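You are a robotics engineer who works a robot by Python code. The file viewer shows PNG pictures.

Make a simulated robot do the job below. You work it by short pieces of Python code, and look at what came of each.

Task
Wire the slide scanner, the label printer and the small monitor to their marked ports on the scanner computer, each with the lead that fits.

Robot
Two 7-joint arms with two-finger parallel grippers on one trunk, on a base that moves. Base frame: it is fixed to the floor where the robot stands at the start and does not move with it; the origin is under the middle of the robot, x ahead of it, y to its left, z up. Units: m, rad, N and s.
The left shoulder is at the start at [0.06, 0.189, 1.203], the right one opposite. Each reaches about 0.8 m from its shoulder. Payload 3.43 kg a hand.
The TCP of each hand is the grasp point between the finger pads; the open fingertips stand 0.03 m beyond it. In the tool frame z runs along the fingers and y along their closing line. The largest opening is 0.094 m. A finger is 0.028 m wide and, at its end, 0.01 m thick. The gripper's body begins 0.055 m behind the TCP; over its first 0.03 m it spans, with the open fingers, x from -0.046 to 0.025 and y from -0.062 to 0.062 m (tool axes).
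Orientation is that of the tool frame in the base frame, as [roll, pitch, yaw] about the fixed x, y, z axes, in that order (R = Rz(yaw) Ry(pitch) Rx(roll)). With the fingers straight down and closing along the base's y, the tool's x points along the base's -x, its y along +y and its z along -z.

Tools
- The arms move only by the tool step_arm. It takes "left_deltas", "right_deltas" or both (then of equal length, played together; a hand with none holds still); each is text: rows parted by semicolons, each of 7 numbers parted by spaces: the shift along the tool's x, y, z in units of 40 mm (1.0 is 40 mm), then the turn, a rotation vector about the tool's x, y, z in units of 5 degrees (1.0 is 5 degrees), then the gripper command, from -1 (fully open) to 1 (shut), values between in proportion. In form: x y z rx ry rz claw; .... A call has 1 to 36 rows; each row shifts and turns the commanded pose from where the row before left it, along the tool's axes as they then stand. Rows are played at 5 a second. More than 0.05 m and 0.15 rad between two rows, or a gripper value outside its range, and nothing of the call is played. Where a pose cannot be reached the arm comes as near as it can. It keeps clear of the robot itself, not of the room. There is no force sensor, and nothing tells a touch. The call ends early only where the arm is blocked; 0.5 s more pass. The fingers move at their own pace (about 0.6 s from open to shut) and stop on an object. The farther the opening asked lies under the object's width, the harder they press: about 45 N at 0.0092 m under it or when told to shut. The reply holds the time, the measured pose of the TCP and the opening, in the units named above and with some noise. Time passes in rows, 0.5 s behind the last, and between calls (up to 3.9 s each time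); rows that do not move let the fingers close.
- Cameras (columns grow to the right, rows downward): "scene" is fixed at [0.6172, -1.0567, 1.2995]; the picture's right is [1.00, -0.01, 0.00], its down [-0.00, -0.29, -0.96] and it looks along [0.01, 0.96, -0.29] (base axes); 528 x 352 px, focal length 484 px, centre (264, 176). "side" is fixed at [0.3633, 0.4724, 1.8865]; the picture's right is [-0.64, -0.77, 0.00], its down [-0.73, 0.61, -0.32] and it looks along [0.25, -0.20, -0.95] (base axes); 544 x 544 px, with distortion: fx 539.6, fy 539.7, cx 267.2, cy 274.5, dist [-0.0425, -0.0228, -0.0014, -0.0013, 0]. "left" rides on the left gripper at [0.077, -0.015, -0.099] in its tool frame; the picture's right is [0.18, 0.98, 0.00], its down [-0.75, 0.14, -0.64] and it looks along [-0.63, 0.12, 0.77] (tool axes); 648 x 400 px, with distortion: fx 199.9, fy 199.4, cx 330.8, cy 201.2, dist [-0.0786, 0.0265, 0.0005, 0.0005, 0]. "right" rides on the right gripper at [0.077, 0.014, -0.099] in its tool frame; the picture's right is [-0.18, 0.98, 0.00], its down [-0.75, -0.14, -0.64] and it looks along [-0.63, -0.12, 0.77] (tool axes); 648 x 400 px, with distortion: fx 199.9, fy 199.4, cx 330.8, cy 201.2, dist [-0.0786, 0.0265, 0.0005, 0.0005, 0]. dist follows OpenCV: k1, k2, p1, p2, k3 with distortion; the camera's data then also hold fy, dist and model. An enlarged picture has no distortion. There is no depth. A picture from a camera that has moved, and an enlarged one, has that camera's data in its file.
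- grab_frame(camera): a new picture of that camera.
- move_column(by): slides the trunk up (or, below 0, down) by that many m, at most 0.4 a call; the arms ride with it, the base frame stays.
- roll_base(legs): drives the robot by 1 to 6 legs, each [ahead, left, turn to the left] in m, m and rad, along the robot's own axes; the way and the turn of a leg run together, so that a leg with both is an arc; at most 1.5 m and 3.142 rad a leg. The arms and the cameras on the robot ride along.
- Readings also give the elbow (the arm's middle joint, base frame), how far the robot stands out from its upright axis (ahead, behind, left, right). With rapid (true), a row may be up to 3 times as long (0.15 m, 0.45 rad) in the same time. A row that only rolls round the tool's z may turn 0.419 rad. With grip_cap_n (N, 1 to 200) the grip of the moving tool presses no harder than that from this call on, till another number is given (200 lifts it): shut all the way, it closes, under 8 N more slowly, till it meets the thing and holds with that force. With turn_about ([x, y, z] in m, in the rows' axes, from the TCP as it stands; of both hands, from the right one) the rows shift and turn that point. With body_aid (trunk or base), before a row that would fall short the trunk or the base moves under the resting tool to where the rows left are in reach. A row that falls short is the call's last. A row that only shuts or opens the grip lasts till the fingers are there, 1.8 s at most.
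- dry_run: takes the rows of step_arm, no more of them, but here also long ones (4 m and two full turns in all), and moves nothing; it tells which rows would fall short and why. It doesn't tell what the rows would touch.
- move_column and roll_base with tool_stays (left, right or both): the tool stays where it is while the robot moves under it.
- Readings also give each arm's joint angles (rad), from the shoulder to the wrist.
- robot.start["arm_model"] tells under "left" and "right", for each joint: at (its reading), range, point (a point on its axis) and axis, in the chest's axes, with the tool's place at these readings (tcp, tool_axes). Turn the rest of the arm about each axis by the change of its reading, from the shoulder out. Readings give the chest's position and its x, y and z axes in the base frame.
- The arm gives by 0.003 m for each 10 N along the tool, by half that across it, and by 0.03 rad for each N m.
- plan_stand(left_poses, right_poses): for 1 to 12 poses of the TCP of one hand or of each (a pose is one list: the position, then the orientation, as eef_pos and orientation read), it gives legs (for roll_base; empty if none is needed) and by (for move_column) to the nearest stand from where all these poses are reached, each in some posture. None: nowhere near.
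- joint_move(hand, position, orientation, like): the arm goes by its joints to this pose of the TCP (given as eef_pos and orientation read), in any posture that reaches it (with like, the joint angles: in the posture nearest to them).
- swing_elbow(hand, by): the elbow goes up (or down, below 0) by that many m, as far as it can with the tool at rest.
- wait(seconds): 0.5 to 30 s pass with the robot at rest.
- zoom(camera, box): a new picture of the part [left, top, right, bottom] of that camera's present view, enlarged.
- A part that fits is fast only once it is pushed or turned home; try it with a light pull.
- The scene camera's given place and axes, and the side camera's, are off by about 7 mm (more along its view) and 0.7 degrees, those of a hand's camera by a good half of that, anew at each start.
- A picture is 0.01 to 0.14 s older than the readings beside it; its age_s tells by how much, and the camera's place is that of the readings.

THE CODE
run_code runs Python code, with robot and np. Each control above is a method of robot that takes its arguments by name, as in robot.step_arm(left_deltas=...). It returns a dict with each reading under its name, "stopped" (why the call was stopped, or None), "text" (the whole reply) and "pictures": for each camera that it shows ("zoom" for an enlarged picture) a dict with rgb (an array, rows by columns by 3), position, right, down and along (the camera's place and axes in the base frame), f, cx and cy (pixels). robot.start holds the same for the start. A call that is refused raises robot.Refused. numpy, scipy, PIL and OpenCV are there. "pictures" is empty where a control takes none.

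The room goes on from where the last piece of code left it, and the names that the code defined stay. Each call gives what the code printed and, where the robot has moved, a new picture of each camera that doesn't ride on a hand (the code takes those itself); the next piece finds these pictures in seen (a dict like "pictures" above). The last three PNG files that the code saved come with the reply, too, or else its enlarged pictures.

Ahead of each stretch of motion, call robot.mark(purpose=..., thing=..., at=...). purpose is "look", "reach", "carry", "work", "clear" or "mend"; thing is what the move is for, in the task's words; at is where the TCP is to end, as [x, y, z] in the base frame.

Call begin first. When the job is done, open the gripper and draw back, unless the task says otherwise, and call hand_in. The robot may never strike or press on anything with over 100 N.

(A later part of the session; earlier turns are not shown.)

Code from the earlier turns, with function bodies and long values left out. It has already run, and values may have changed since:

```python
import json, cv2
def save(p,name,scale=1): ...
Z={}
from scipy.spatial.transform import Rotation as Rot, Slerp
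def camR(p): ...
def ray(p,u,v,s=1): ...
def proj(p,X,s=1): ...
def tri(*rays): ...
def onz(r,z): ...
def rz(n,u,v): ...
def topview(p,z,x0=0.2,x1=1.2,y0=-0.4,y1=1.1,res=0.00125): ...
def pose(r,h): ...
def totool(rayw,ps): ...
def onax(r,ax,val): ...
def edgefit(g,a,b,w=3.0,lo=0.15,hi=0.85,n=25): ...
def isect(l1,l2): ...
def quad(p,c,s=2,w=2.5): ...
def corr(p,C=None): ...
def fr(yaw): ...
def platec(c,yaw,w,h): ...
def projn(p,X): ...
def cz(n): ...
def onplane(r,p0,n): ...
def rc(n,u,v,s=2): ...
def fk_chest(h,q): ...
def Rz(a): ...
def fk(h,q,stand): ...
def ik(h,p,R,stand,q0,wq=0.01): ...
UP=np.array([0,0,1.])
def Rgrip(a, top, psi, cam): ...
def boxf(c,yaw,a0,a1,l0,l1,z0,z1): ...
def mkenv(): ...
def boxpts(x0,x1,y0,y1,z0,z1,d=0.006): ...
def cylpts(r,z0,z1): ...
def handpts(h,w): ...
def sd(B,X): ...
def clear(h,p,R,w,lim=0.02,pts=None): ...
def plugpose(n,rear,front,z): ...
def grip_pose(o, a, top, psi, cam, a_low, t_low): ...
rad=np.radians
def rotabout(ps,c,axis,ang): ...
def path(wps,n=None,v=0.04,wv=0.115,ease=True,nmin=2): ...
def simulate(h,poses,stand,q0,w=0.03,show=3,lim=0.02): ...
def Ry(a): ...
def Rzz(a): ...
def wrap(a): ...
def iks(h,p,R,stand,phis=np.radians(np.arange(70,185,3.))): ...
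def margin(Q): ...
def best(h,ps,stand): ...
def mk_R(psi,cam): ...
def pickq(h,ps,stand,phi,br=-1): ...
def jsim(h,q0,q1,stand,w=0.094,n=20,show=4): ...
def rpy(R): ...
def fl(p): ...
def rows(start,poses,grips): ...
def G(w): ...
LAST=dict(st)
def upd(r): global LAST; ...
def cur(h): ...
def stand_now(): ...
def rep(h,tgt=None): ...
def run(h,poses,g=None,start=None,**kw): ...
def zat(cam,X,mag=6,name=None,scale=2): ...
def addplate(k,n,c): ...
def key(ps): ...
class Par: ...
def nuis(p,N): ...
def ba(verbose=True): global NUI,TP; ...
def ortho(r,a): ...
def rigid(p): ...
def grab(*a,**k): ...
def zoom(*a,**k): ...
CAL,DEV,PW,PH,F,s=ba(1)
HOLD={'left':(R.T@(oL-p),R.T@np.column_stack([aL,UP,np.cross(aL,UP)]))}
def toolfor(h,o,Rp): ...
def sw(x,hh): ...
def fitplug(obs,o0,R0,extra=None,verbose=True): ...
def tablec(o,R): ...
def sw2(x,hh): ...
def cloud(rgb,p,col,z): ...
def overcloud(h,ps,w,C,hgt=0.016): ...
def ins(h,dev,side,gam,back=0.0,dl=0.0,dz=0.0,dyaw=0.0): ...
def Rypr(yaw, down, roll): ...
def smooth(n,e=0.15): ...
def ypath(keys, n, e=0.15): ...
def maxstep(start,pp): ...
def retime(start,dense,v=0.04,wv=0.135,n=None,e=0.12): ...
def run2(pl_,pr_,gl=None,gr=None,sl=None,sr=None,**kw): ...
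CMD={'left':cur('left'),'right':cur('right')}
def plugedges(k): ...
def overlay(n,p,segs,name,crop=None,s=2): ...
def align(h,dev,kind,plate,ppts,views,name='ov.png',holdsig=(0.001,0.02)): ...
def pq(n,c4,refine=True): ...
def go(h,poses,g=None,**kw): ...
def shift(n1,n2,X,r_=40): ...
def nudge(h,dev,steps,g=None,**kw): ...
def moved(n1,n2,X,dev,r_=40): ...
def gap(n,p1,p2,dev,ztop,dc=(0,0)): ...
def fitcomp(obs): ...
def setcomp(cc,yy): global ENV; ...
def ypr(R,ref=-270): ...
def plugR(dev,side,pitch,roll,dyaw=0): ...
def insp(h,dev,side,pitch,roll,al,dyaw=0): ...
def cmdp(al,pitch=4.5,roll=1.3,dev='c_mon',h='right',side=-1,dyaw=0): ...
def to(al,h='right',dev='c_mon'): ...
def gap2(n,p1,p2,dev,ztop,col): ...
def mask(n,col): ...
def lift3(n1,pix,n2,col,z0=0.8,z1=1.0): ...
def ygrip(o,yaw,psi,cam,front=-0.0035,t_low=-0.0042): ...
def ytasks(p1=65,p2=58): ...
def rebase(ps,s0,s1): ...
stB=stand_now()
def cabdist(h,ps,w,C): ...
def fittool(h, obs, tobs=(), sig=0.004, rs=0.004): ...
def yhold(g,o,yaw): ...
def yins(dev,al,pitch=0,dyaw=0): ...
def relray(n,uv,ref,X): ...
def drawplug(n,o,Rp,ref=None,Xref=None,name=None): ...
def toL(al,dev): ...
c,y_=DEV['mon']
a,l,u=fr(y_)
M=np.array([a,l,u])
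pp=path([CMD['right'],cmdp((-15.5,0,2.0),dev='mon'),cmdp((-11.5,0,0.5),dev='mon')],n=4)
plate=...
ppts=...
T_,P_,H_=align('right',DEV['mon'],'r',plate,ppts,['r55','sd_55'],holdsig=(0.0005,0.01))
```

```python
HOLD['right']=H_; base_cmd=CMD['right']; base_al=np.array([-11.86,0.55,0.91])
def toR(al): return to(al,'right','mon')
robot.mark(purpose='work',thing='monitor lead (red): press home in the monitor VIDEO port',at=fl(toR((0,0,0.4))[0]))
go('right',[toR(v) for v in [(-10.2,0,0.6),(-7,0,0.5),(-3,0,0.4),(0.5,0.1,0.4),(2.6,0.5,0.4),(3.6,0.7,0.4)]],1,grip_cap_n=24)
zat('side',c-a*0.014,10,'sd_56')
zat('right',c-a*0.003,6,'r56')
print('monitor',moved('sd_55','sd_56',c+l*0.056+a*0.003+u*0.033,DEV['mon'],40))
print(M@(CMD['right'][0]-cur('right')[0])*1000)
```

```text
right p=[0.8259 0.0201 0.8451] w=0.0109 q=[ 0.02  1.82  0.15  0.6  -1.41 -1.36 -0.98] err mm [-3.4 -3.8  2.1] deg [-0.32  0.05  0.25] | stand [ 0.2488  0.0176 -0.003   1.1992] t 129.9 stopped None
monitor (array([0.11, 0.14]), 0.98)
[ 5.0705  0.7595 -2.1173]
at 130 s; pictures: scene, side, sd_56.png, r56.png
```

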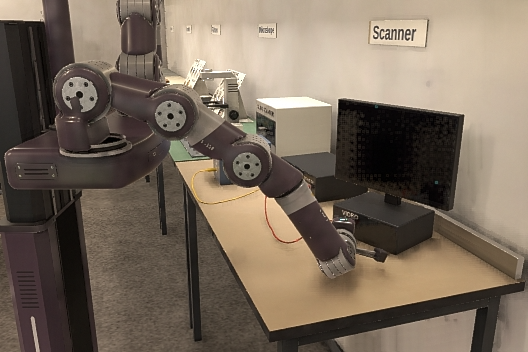

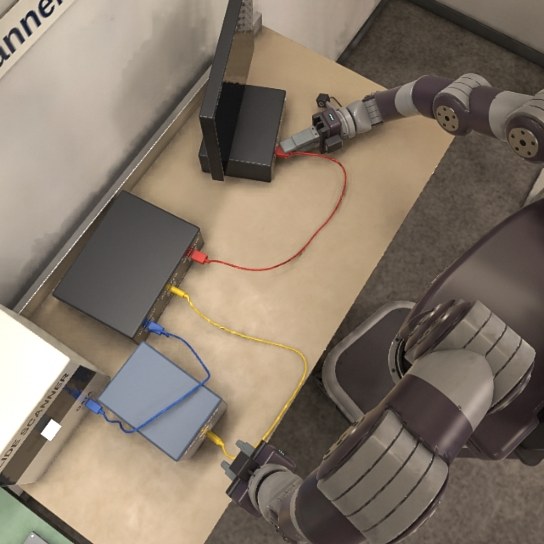

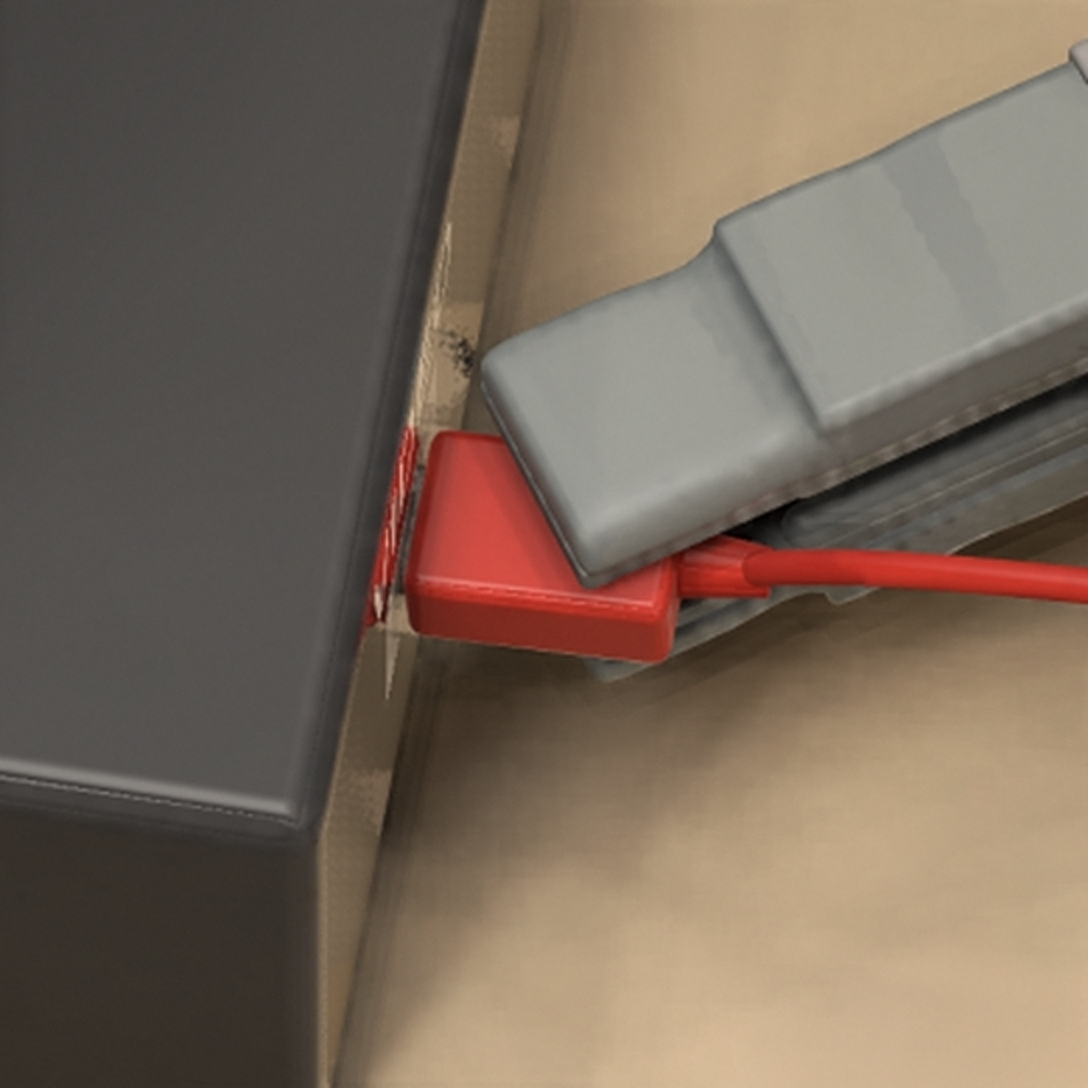

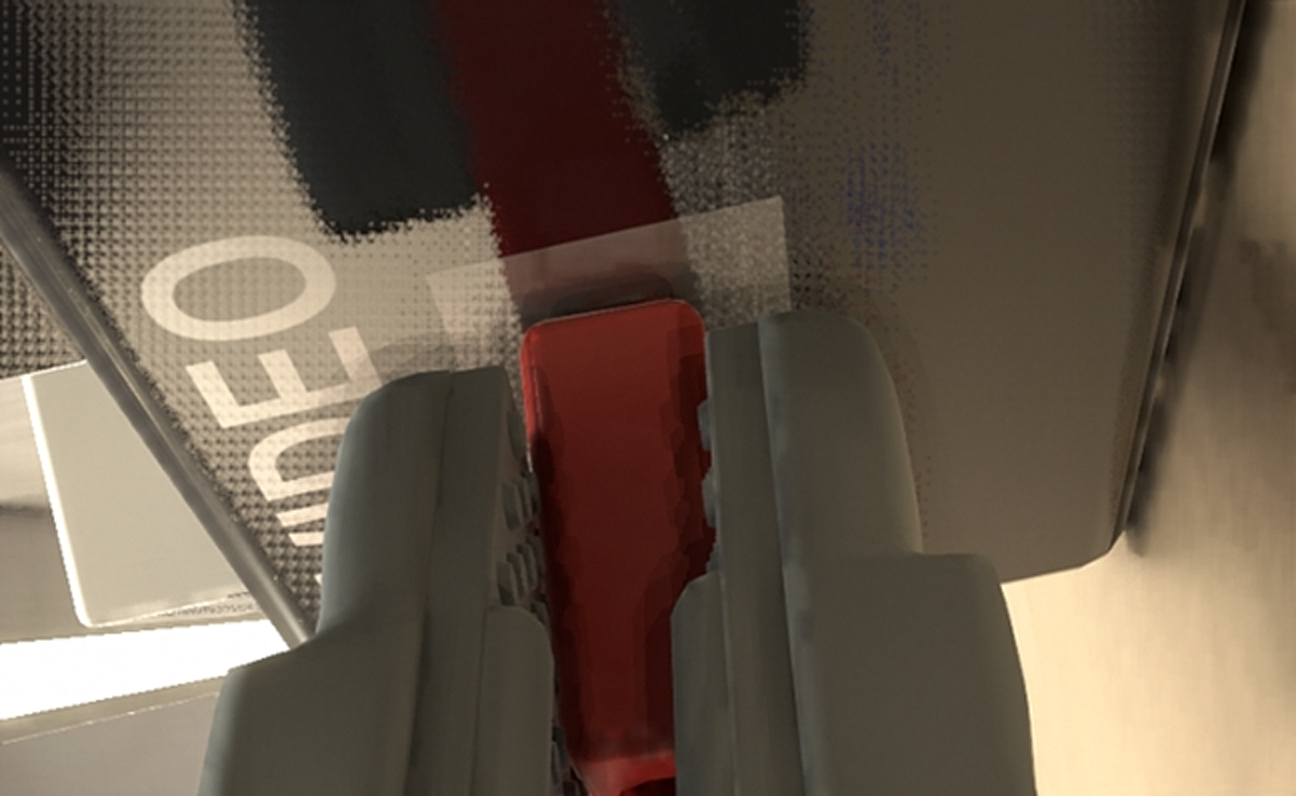

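```python
print('before',gap2('sd_55',(499,590),(524,452),DEV['mon'],0.8404+0.0055+0.0009,'r'))
print('now',gap2('sd_56',(407,578),(432,440),DEV['mon'],0.8404+0.0055,'r'))
for uv in ((437,352),(387,702)): print('plate',(onz(rc('sd_55',*uv),0.8404+(0.0111 if uv[1]<400 else -0.0111))-c)@a*1000)
```

```text
before [-10.86, -10.85]
now [-0.38, -0.32]
plate 0.5094317907548215
plate 0.430598060727074
at 130 s; pictures: none, as the robot has not moved
```

```python
go('right',[toR(v) for v in [(4.4,0.9,0.4),(5.0,1.0,0.4)]],1)
zat('side',c-a*0.014,10,'sd_57')
print('monitor',moved('sd_55','sd_57',c+l*0.056+a*0.003+u*0.033,DEV['mon'],40))
print('now',gap2('sd_57',(403,578),(428,440),DEV['mon'],0.8404+0.0055,'r'))
print(M@(CMD['right'][0]-cur('right')[0])*1000)
```

```text
right p=[0.8261 0.0204 0.845 ] w=0.0108 q=[ 0.01  1.82  0.15  0.59 -1.4  -1.36 -0.98] err mm [-4.1 -4.7  2. ] deg [-0.23 -0.28  0.3 ] | stand [ 0.2489  0.0176 -0.003   1.1992] t 130.4 stopped None
monitor (array([0.53, 0.32]), 0.98)
now [0.27, 0.41]
[ 6.1247  0.9574 -2.0173]
at 130 s; pictures: scene, side, sd_57.png
```

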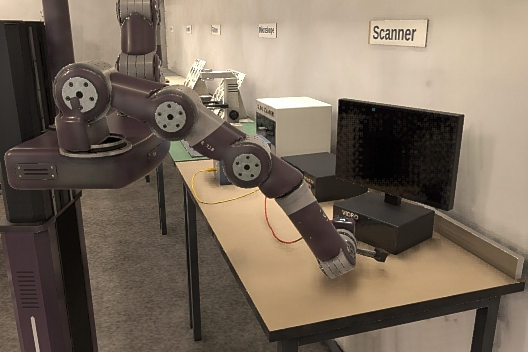

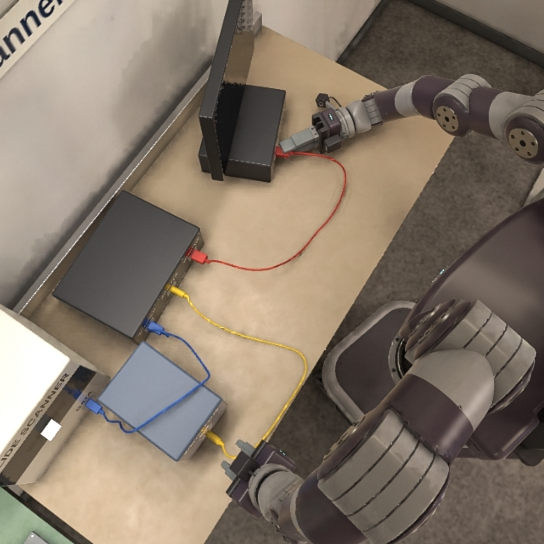

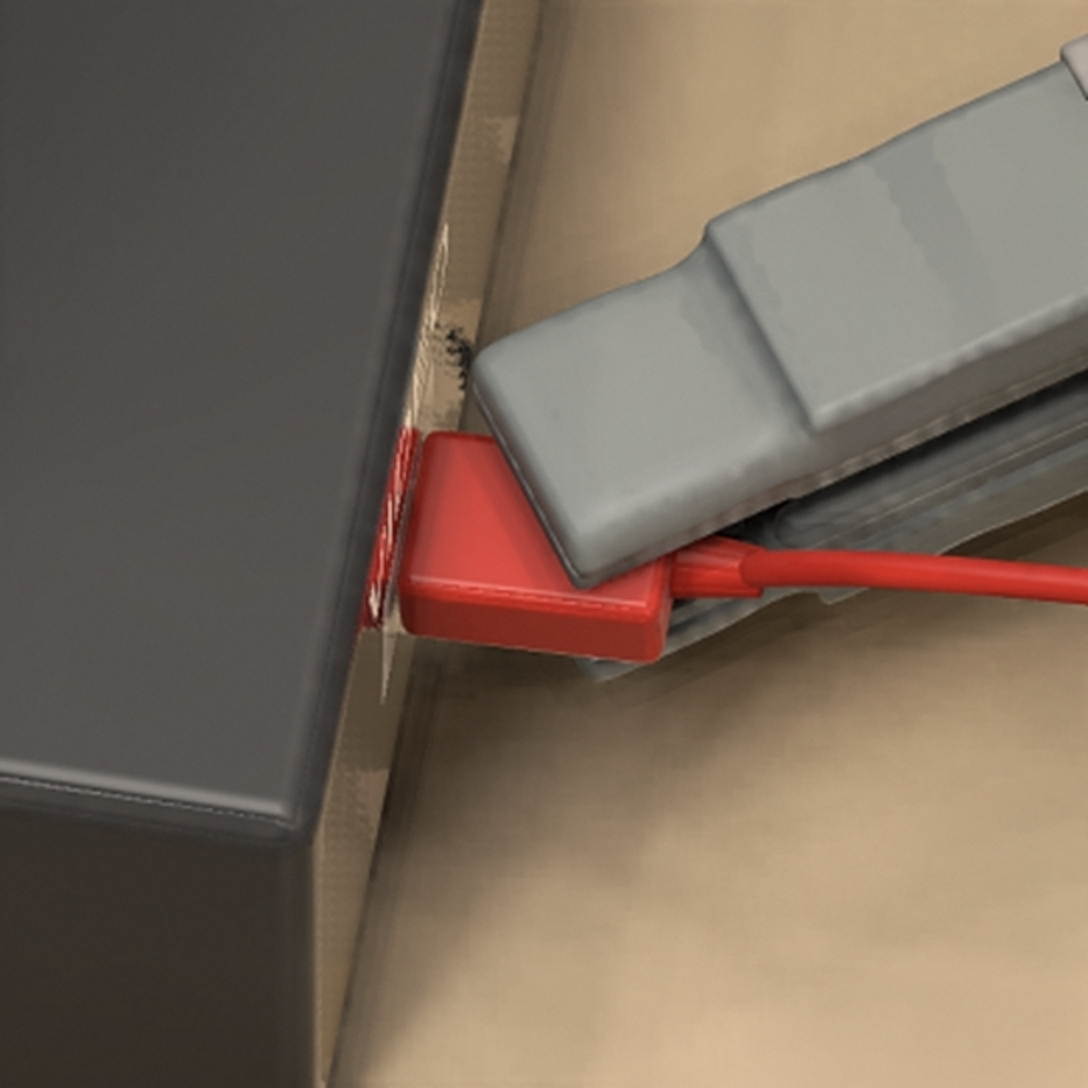

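```python
go('right',[toR(v) for v in [(2.0,0.5,0.4),(-1.2,0,0.4),(-2.8,-0.3,0.4)]],1)
zat('side',c-a*0.014,10,'sd_58')
print('monitor',moved('sd_55','sd_58',c+l*0.056+a*0.003+u*0.033,DEV['mon'],40),moved('sd_55','sd_58',c-l*0.045-u*0.02,DEV['mon'],30))
print('now',gap2('sd_58',(403,578),(428,440),DEV['mon'],0.8404+0.0055,'r'))
print(M@(CMD['right'][0]-cur('right')[0])*1000)
zat('right',c-a*0.003,6,'r58')
```

```text
right p=[0.826  0.0205 0.845 ] w=0.0108 q=[ 0.02  1.8   0.17  0.62 -1.4  -1.37 -1.  ] err mm [1.  1.4 2. ] deg [-0.21 -0.22  0.13] | stand [ 0.249   0.0178 -0.001   1.1994] t 131.2 stopped None
monitor (array([0.54, 0.33]), 0.98) (array([ 0.38, -0.11]), 0.91)
now [0.3, 0.41]
[-1.6626 -0.4835 -2.0173]
at 131 s; pictures: scene, side, sd_58.png, r58.png
```

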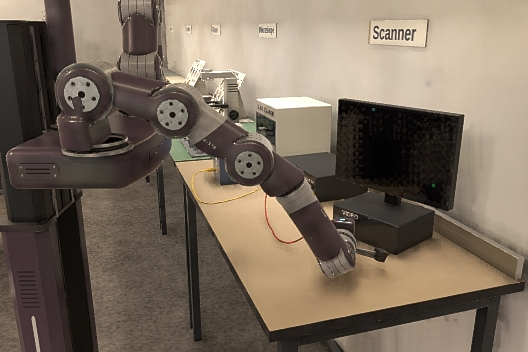

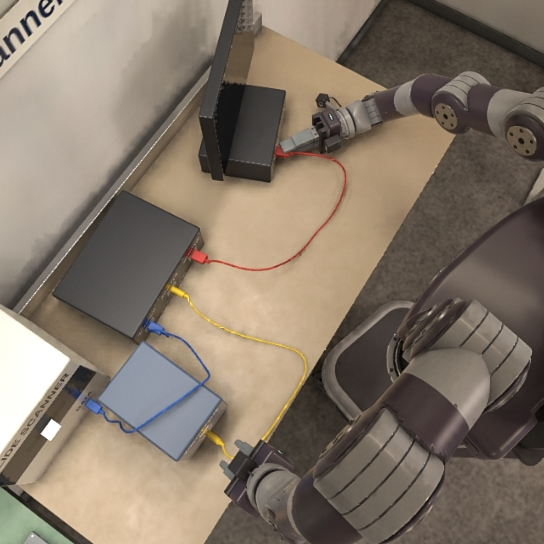

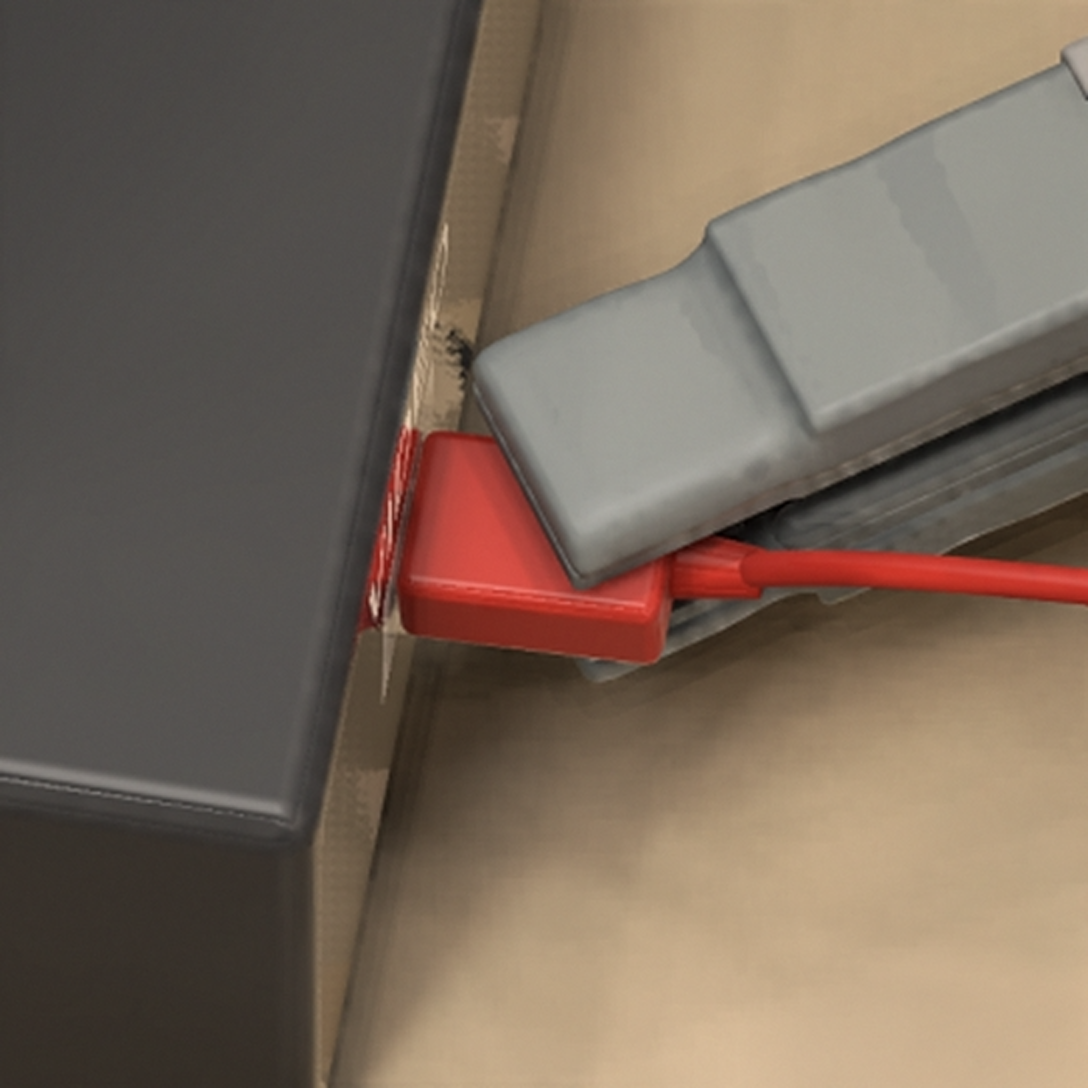

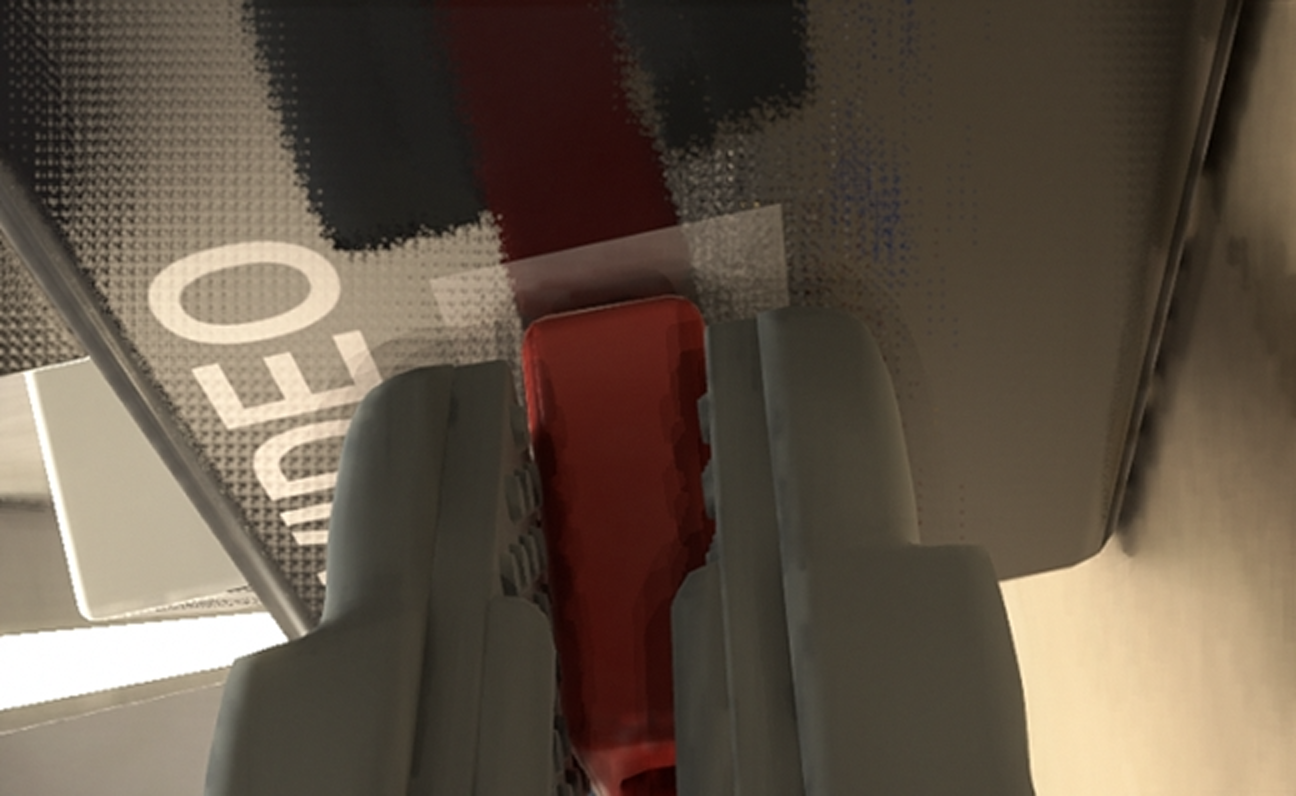

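```python
pn=toR((-0.7,0,0.6))[0]; Rn=CMD['right'][1]; Yn=ypr(Rn); zh=fr(rad(Yn[0]))[0]
kA=[(0,pn,*Yn),(0.16,pn-zh*0.018+UP*0.004,Yn[0],8,Yn[2]),(0.36,pn-zh*0.046+UP*0.018,Yn[0],14,Yn[2]),(0.62,pn-zh*0.075+UP*0.06+np.array([-0.02,0,0]),Yn[0]-3,22,Yn[2]),(1,np.array([0.71,-0.09,0.985]),Yn[0]-12,30,Yn[2])]
ppA=retime((pn,Rn),ypath(kA,300,1e-3),v=0.025,wv=0.1,e=0.2); print(len(ppA),maxstep((pn,Rn),ppA))
simulate('right',ppA,stB,LAST['right_joint angles'],w=0.026,show=3,lim=0.02)
print([np.round((ps[0]-pn)@np.array([zh,np.cross(UP,zh),UP]).T*1000,1) for ps in ppA[:5]])
test=[(pn,Rn)]+ppA; t_=robot.dry_run(right_deltas=rows(CMD['right'],test,[1]*len(test)))['text']; print(t_)
if t_.startswith('every row'):
    robot.mark(purpose='clear',thing='monitor lead (red), monitor end',at=fl(ppA[-1][0]))
    gs=[1]+[G(0.026)]*5+[G(0.04)]*(len(ppA)-4)
    go('right',[(pn,Rn),(pn,Rn)]+ppA,gs)
    zat('side',c-a*0.014,10,'sd_59'); zat('scene',c-a*0.014,12,'sc_59')
    print('now',gap2('sd_59',(403,578),(428,440),DEV['mon'],0.8404+0.0055,'r'))
```

```text
12 (np.float64(0.02334205480740949), 0.07521748282133517)
0 [0.825 0.015 0.844] [ 0.02  1.78  0.18  0.63 -1.41 -1.36 -1.01] err 0.000 0.000 jump 0.02
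3 [ 0.807 -0.034  0.872] [ 0.11  1.4   0.35  0.98 -1.54 -1.23 -1.12] err 0.000 0.000 jump 0.15
6 [ 0.77  -0.063  0.924] [ 0.16  1.01  0.5   1.37 -1.51 -1.1  -1.26] err 0.000 0.000 jump 0.12
9 [ 0.724 -0.084  0.971] [ 0.21  0.7   0.59  1.68 -1.43 -1.03 -1.36] err 0.000 0.000 jump 0.10
11 [ 0.71  -0.09   0.985] [ 0.23  0.62  0.61  1.76 -1.41 -1.01 -1.38] err 0.000 0.000 jump 0.02
closest {'fing-table': (15.7, 0), 'fing-monbase': (6.6, 0), 'body-table': (3.1, 0), 'wrist-table': (17.0, 0), 'cam-table': (17.5, 0), 'wj-table': (11.8, 0), 'arm-table': (13.7, 0)}
[array([-5.9, -0. ,  0.8]), array([-20. ,  -0. ,   4.6]), array([-40.4,  -0.5,  14.2]), array([-57.4,   3.8,  29.2]), array([-70.6,  12. ,  46.6])]
every row is in reach
right p=[ 0.7103 -0.0911  0.9835] w=0.0398 q=[ 0.25  0.59  0.66  1.73 -1.42 -1.02 -1.38] err mm [ 0.3 -1.1 -1.5] deg [-0.15 -0.34 -0.13] | stand [ 0.2489  0.0176 -0.003   1.1983] t 134.6 stopped None
now [0.23, 0.27]
at 135 s; pictures: scene, side, sd_59.png, sc_59.png
```

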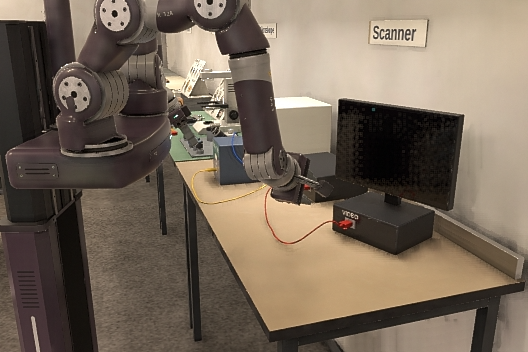

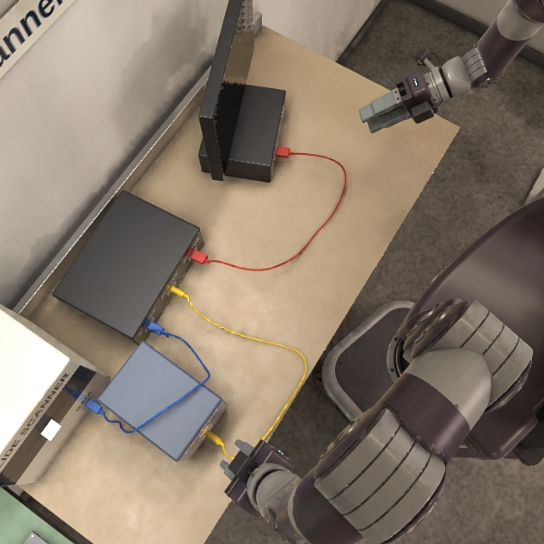

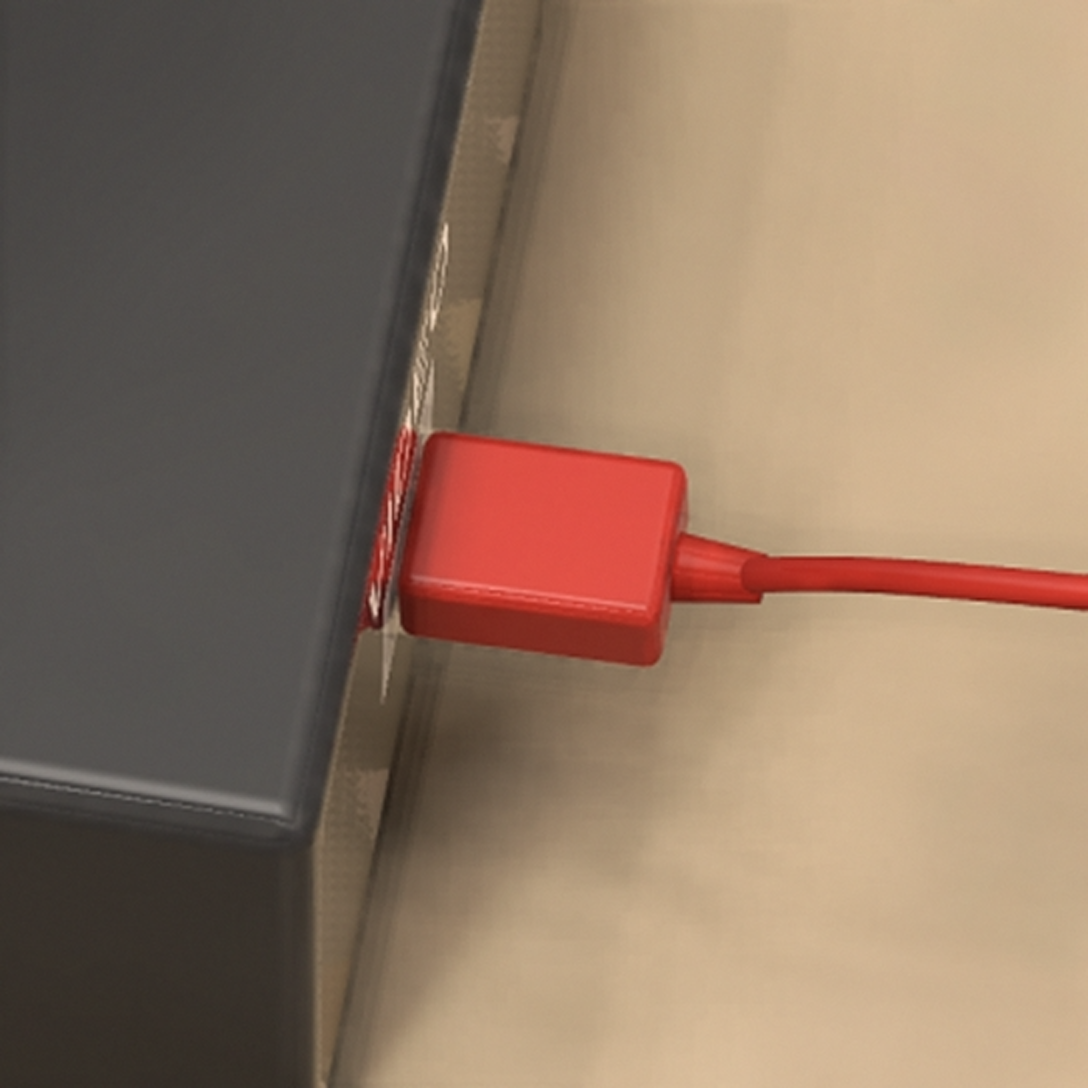

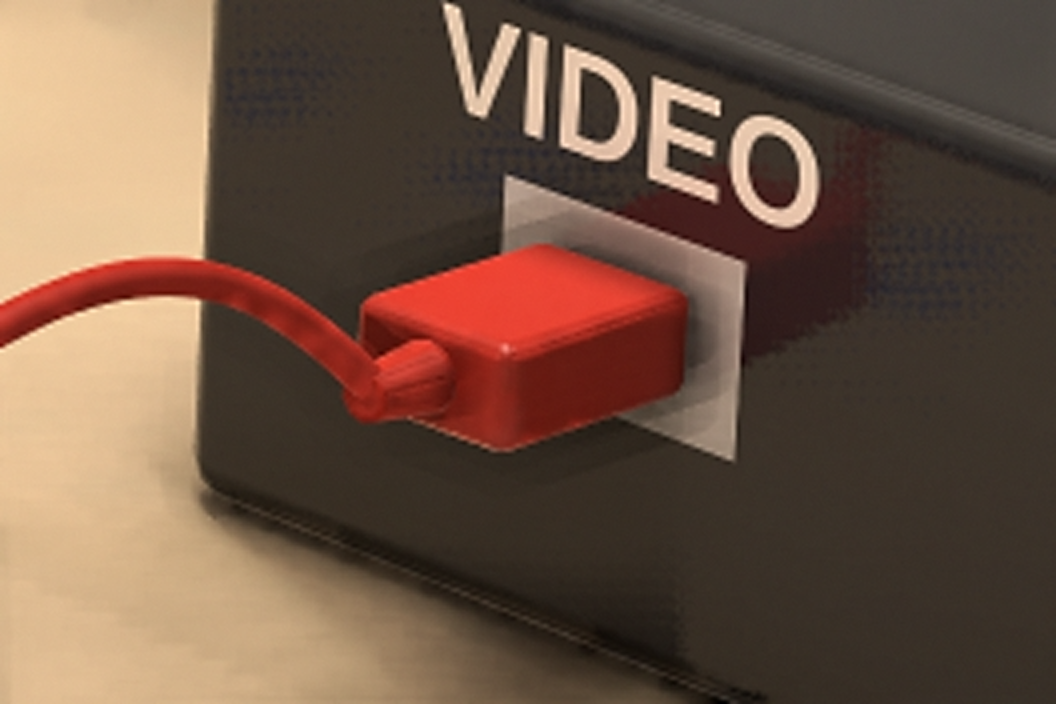

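```python
ims=[]
for k in ('scn','c_scn','prn','c_prn','mon','c_mon'):
    cc_,yy_=DEV[k]; aa=fr(yy_)[0]; zat('side',cc_-aa*0.012,12,'f_'+k)
    im=Z['f_'+k]['rgb'].copy(); cv2.putText(im,k,(8,30),0,1,(255,255,255),2); ims.append(im)
save(np.vstack([np.hstack(ims[0::2]),np.hstack(ims[1::2])]),'final6.png')
print('blue computer',gap2('pl2',(365,540),(440,422),DEV['c_scn'],0.8449,'b'))
now=grab('side','f_side'); s0=robot.start['pictures']['side']['rgb']
d=np.hstack([cv2.resize(s0,None,fx=1.5,fy=1.5),cv2.resize(now['rgb'],None,fx=1.5,fy=1.5)]); save(d,'startend.png')
now2=grab('scene','f_scene'); save(np.hstack([robot.start['pictures']['scene']['rgb'],now2['rgb']]),'startend2.png',1.5)
for h in ('left','right'): rep(h); print(clear(h,*cur(h),LAST[h+'_grip_width'],0.12))
```

```text
blue computer [-0.5, -0.39]
left p=[0.3845 0.5215 0.9647] w=0.0303 q=[ 1.66  0.33  0.69  1.95 -1.69 -0.52  0.33] | stand [ 0.2489  0.0176 -0.003   1.1983] t 134.6 stopped None
{'fing-printer': 59.9}
right p=[ 0.7103 -0.0911  0.9835] w=0.0398 q=[ 0.25  0.59  0.66  1.73 -1.42 -1.02 -1.38] | stand [ 0.2489  0.0176 -0.003   1.1983] t 134.6 stopped None
{}
at 135 s; pictures: startend.png, f_scene.png, startend2.png
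```

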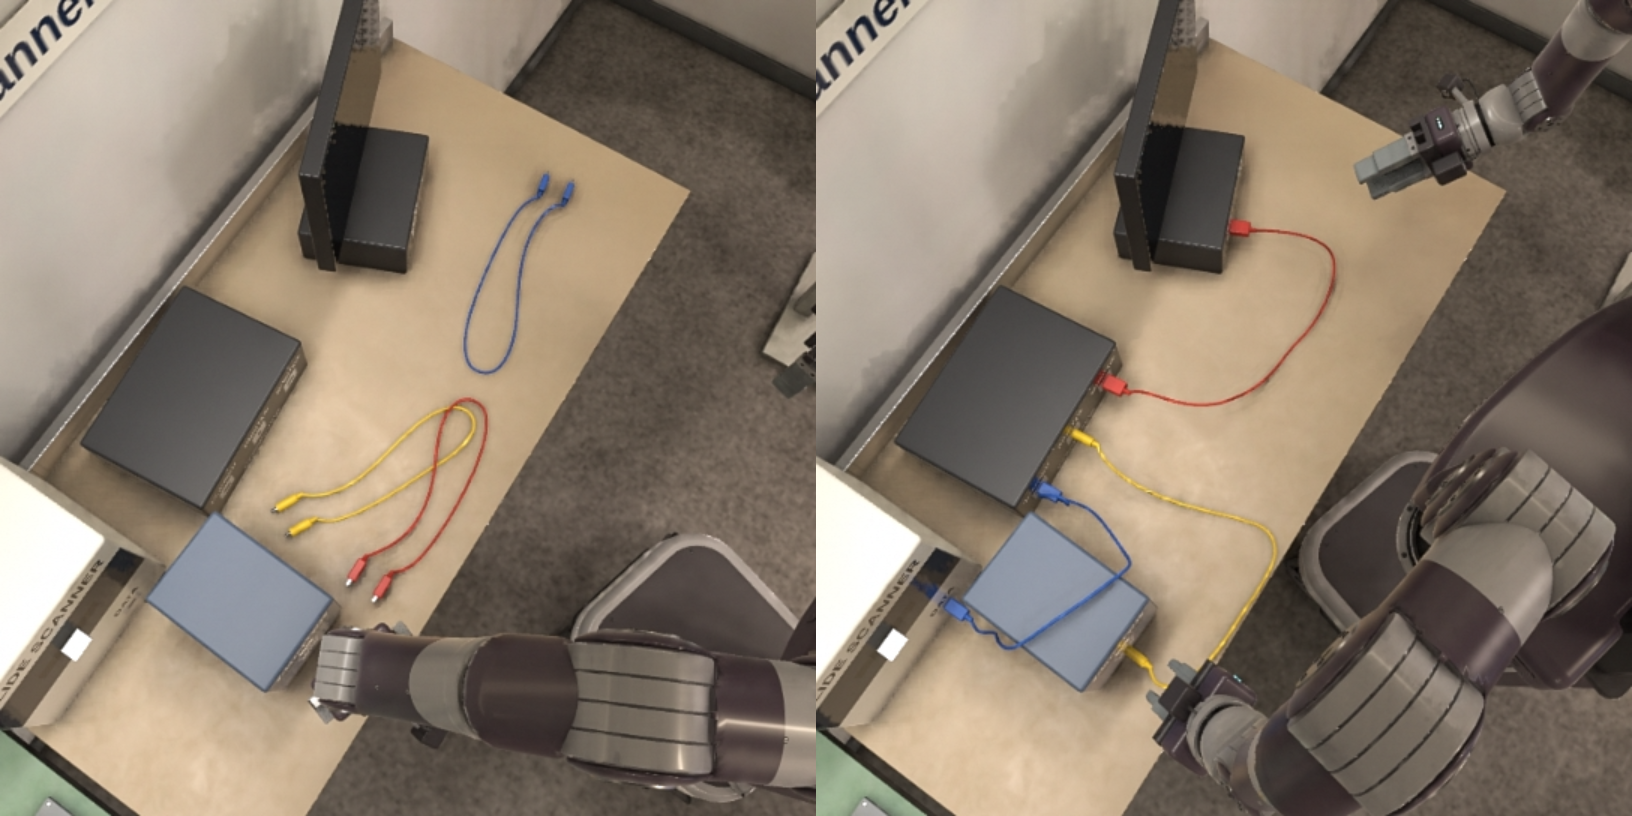

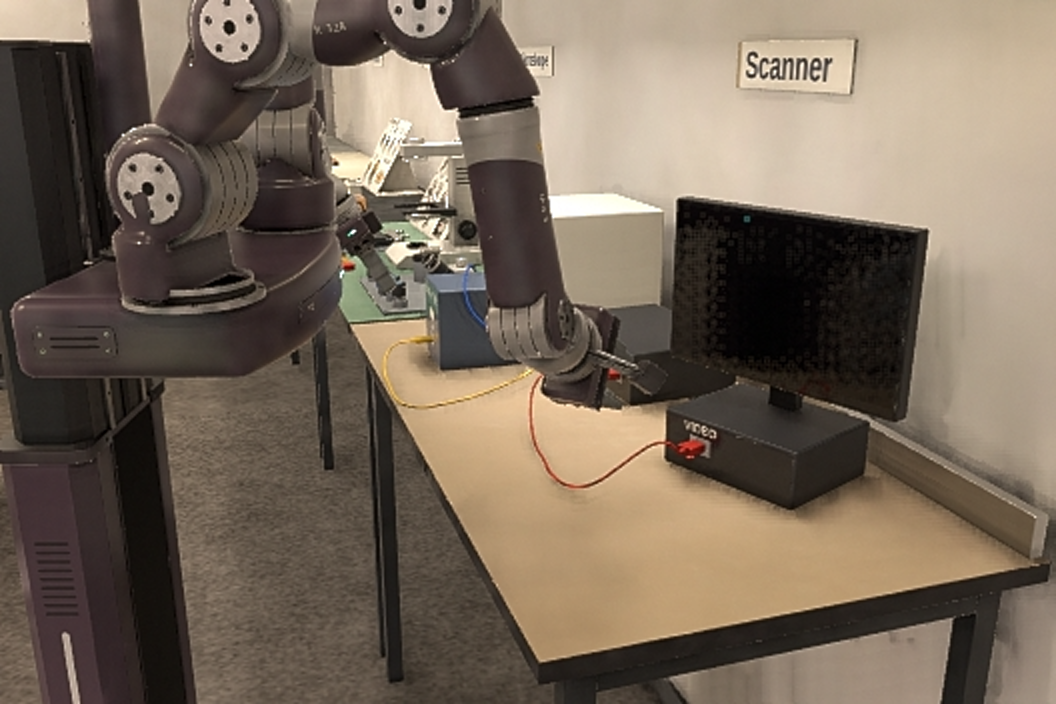

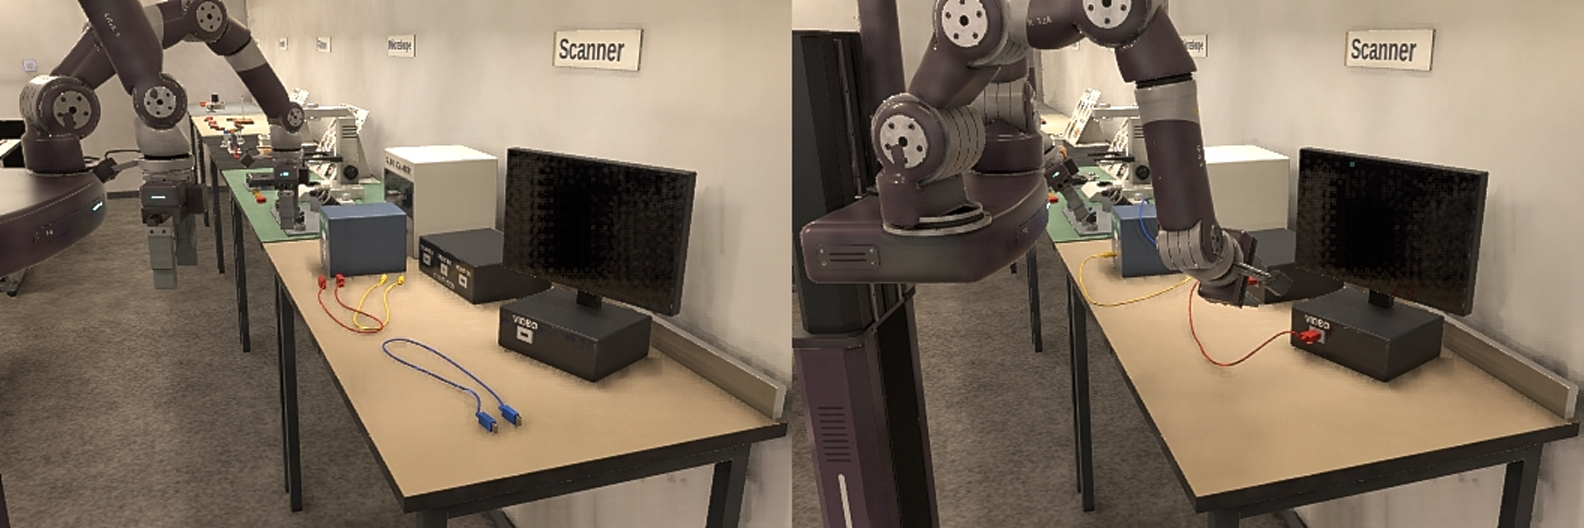

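```python
save(np.vstack([np.hstack(ims[0::2]),np.hstack(ims[1::2])]),'final6b.png')
```

```text
at 135 s; pictures: final6b.png
```

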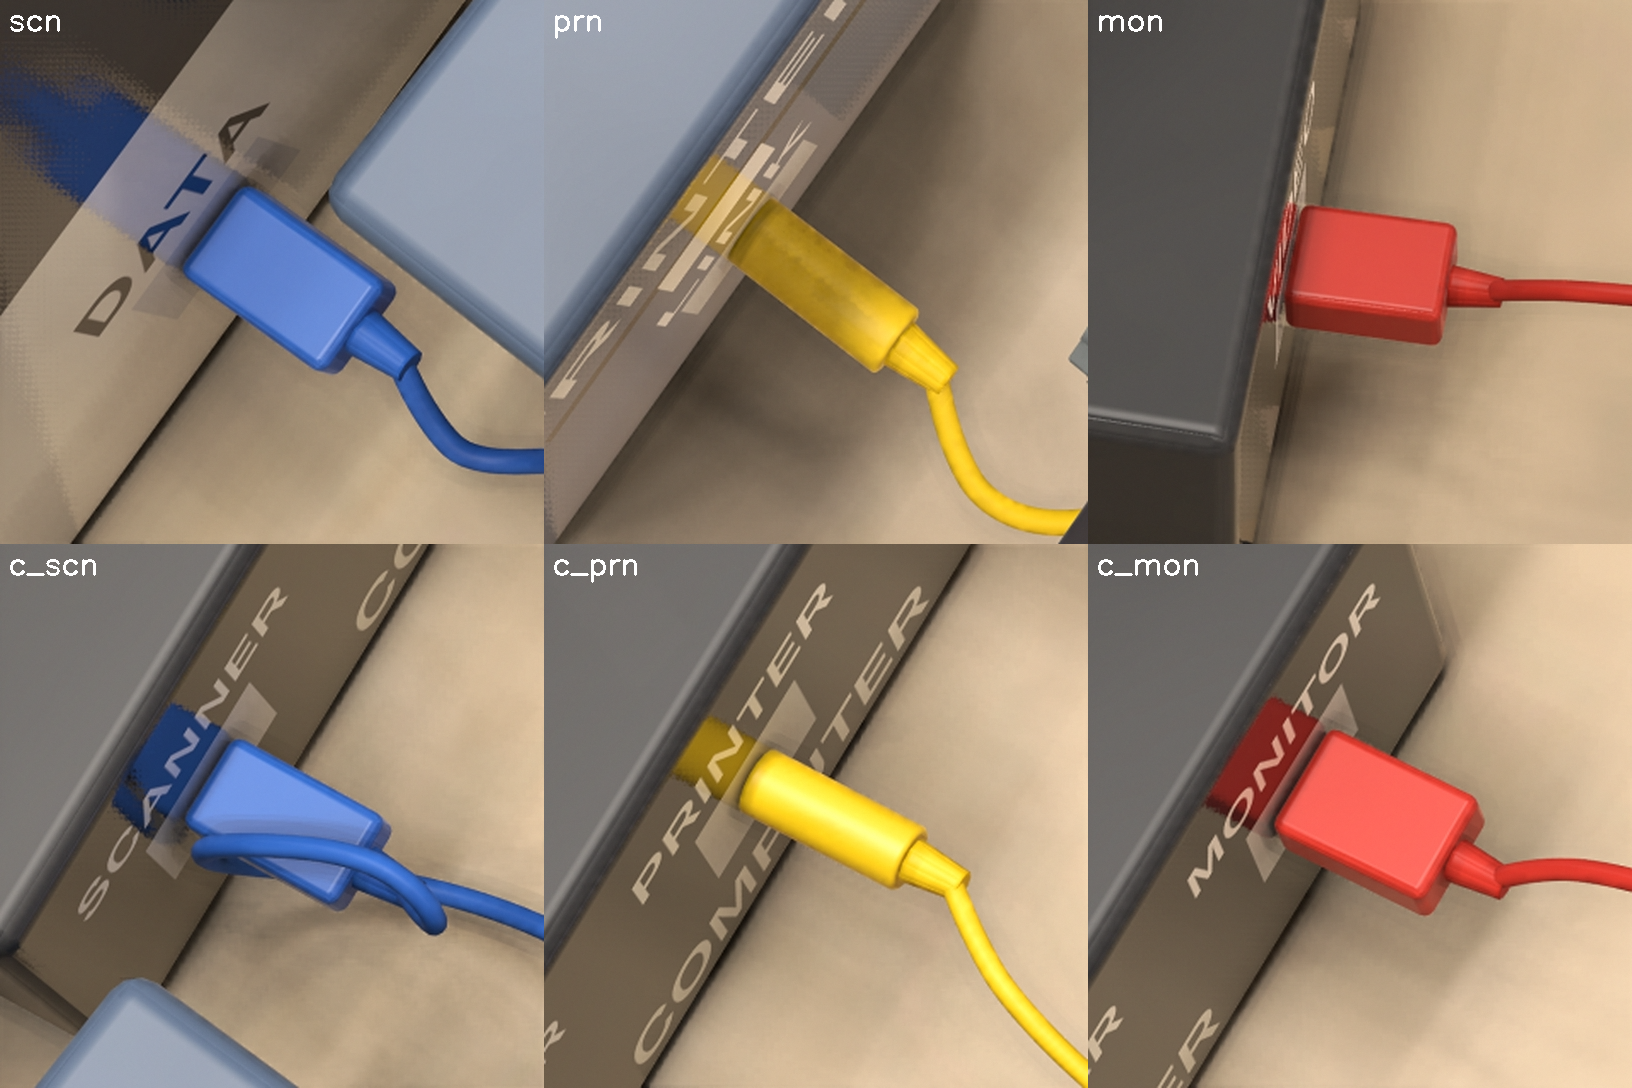

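Request:
hand_in()

```text
Handed in.
```

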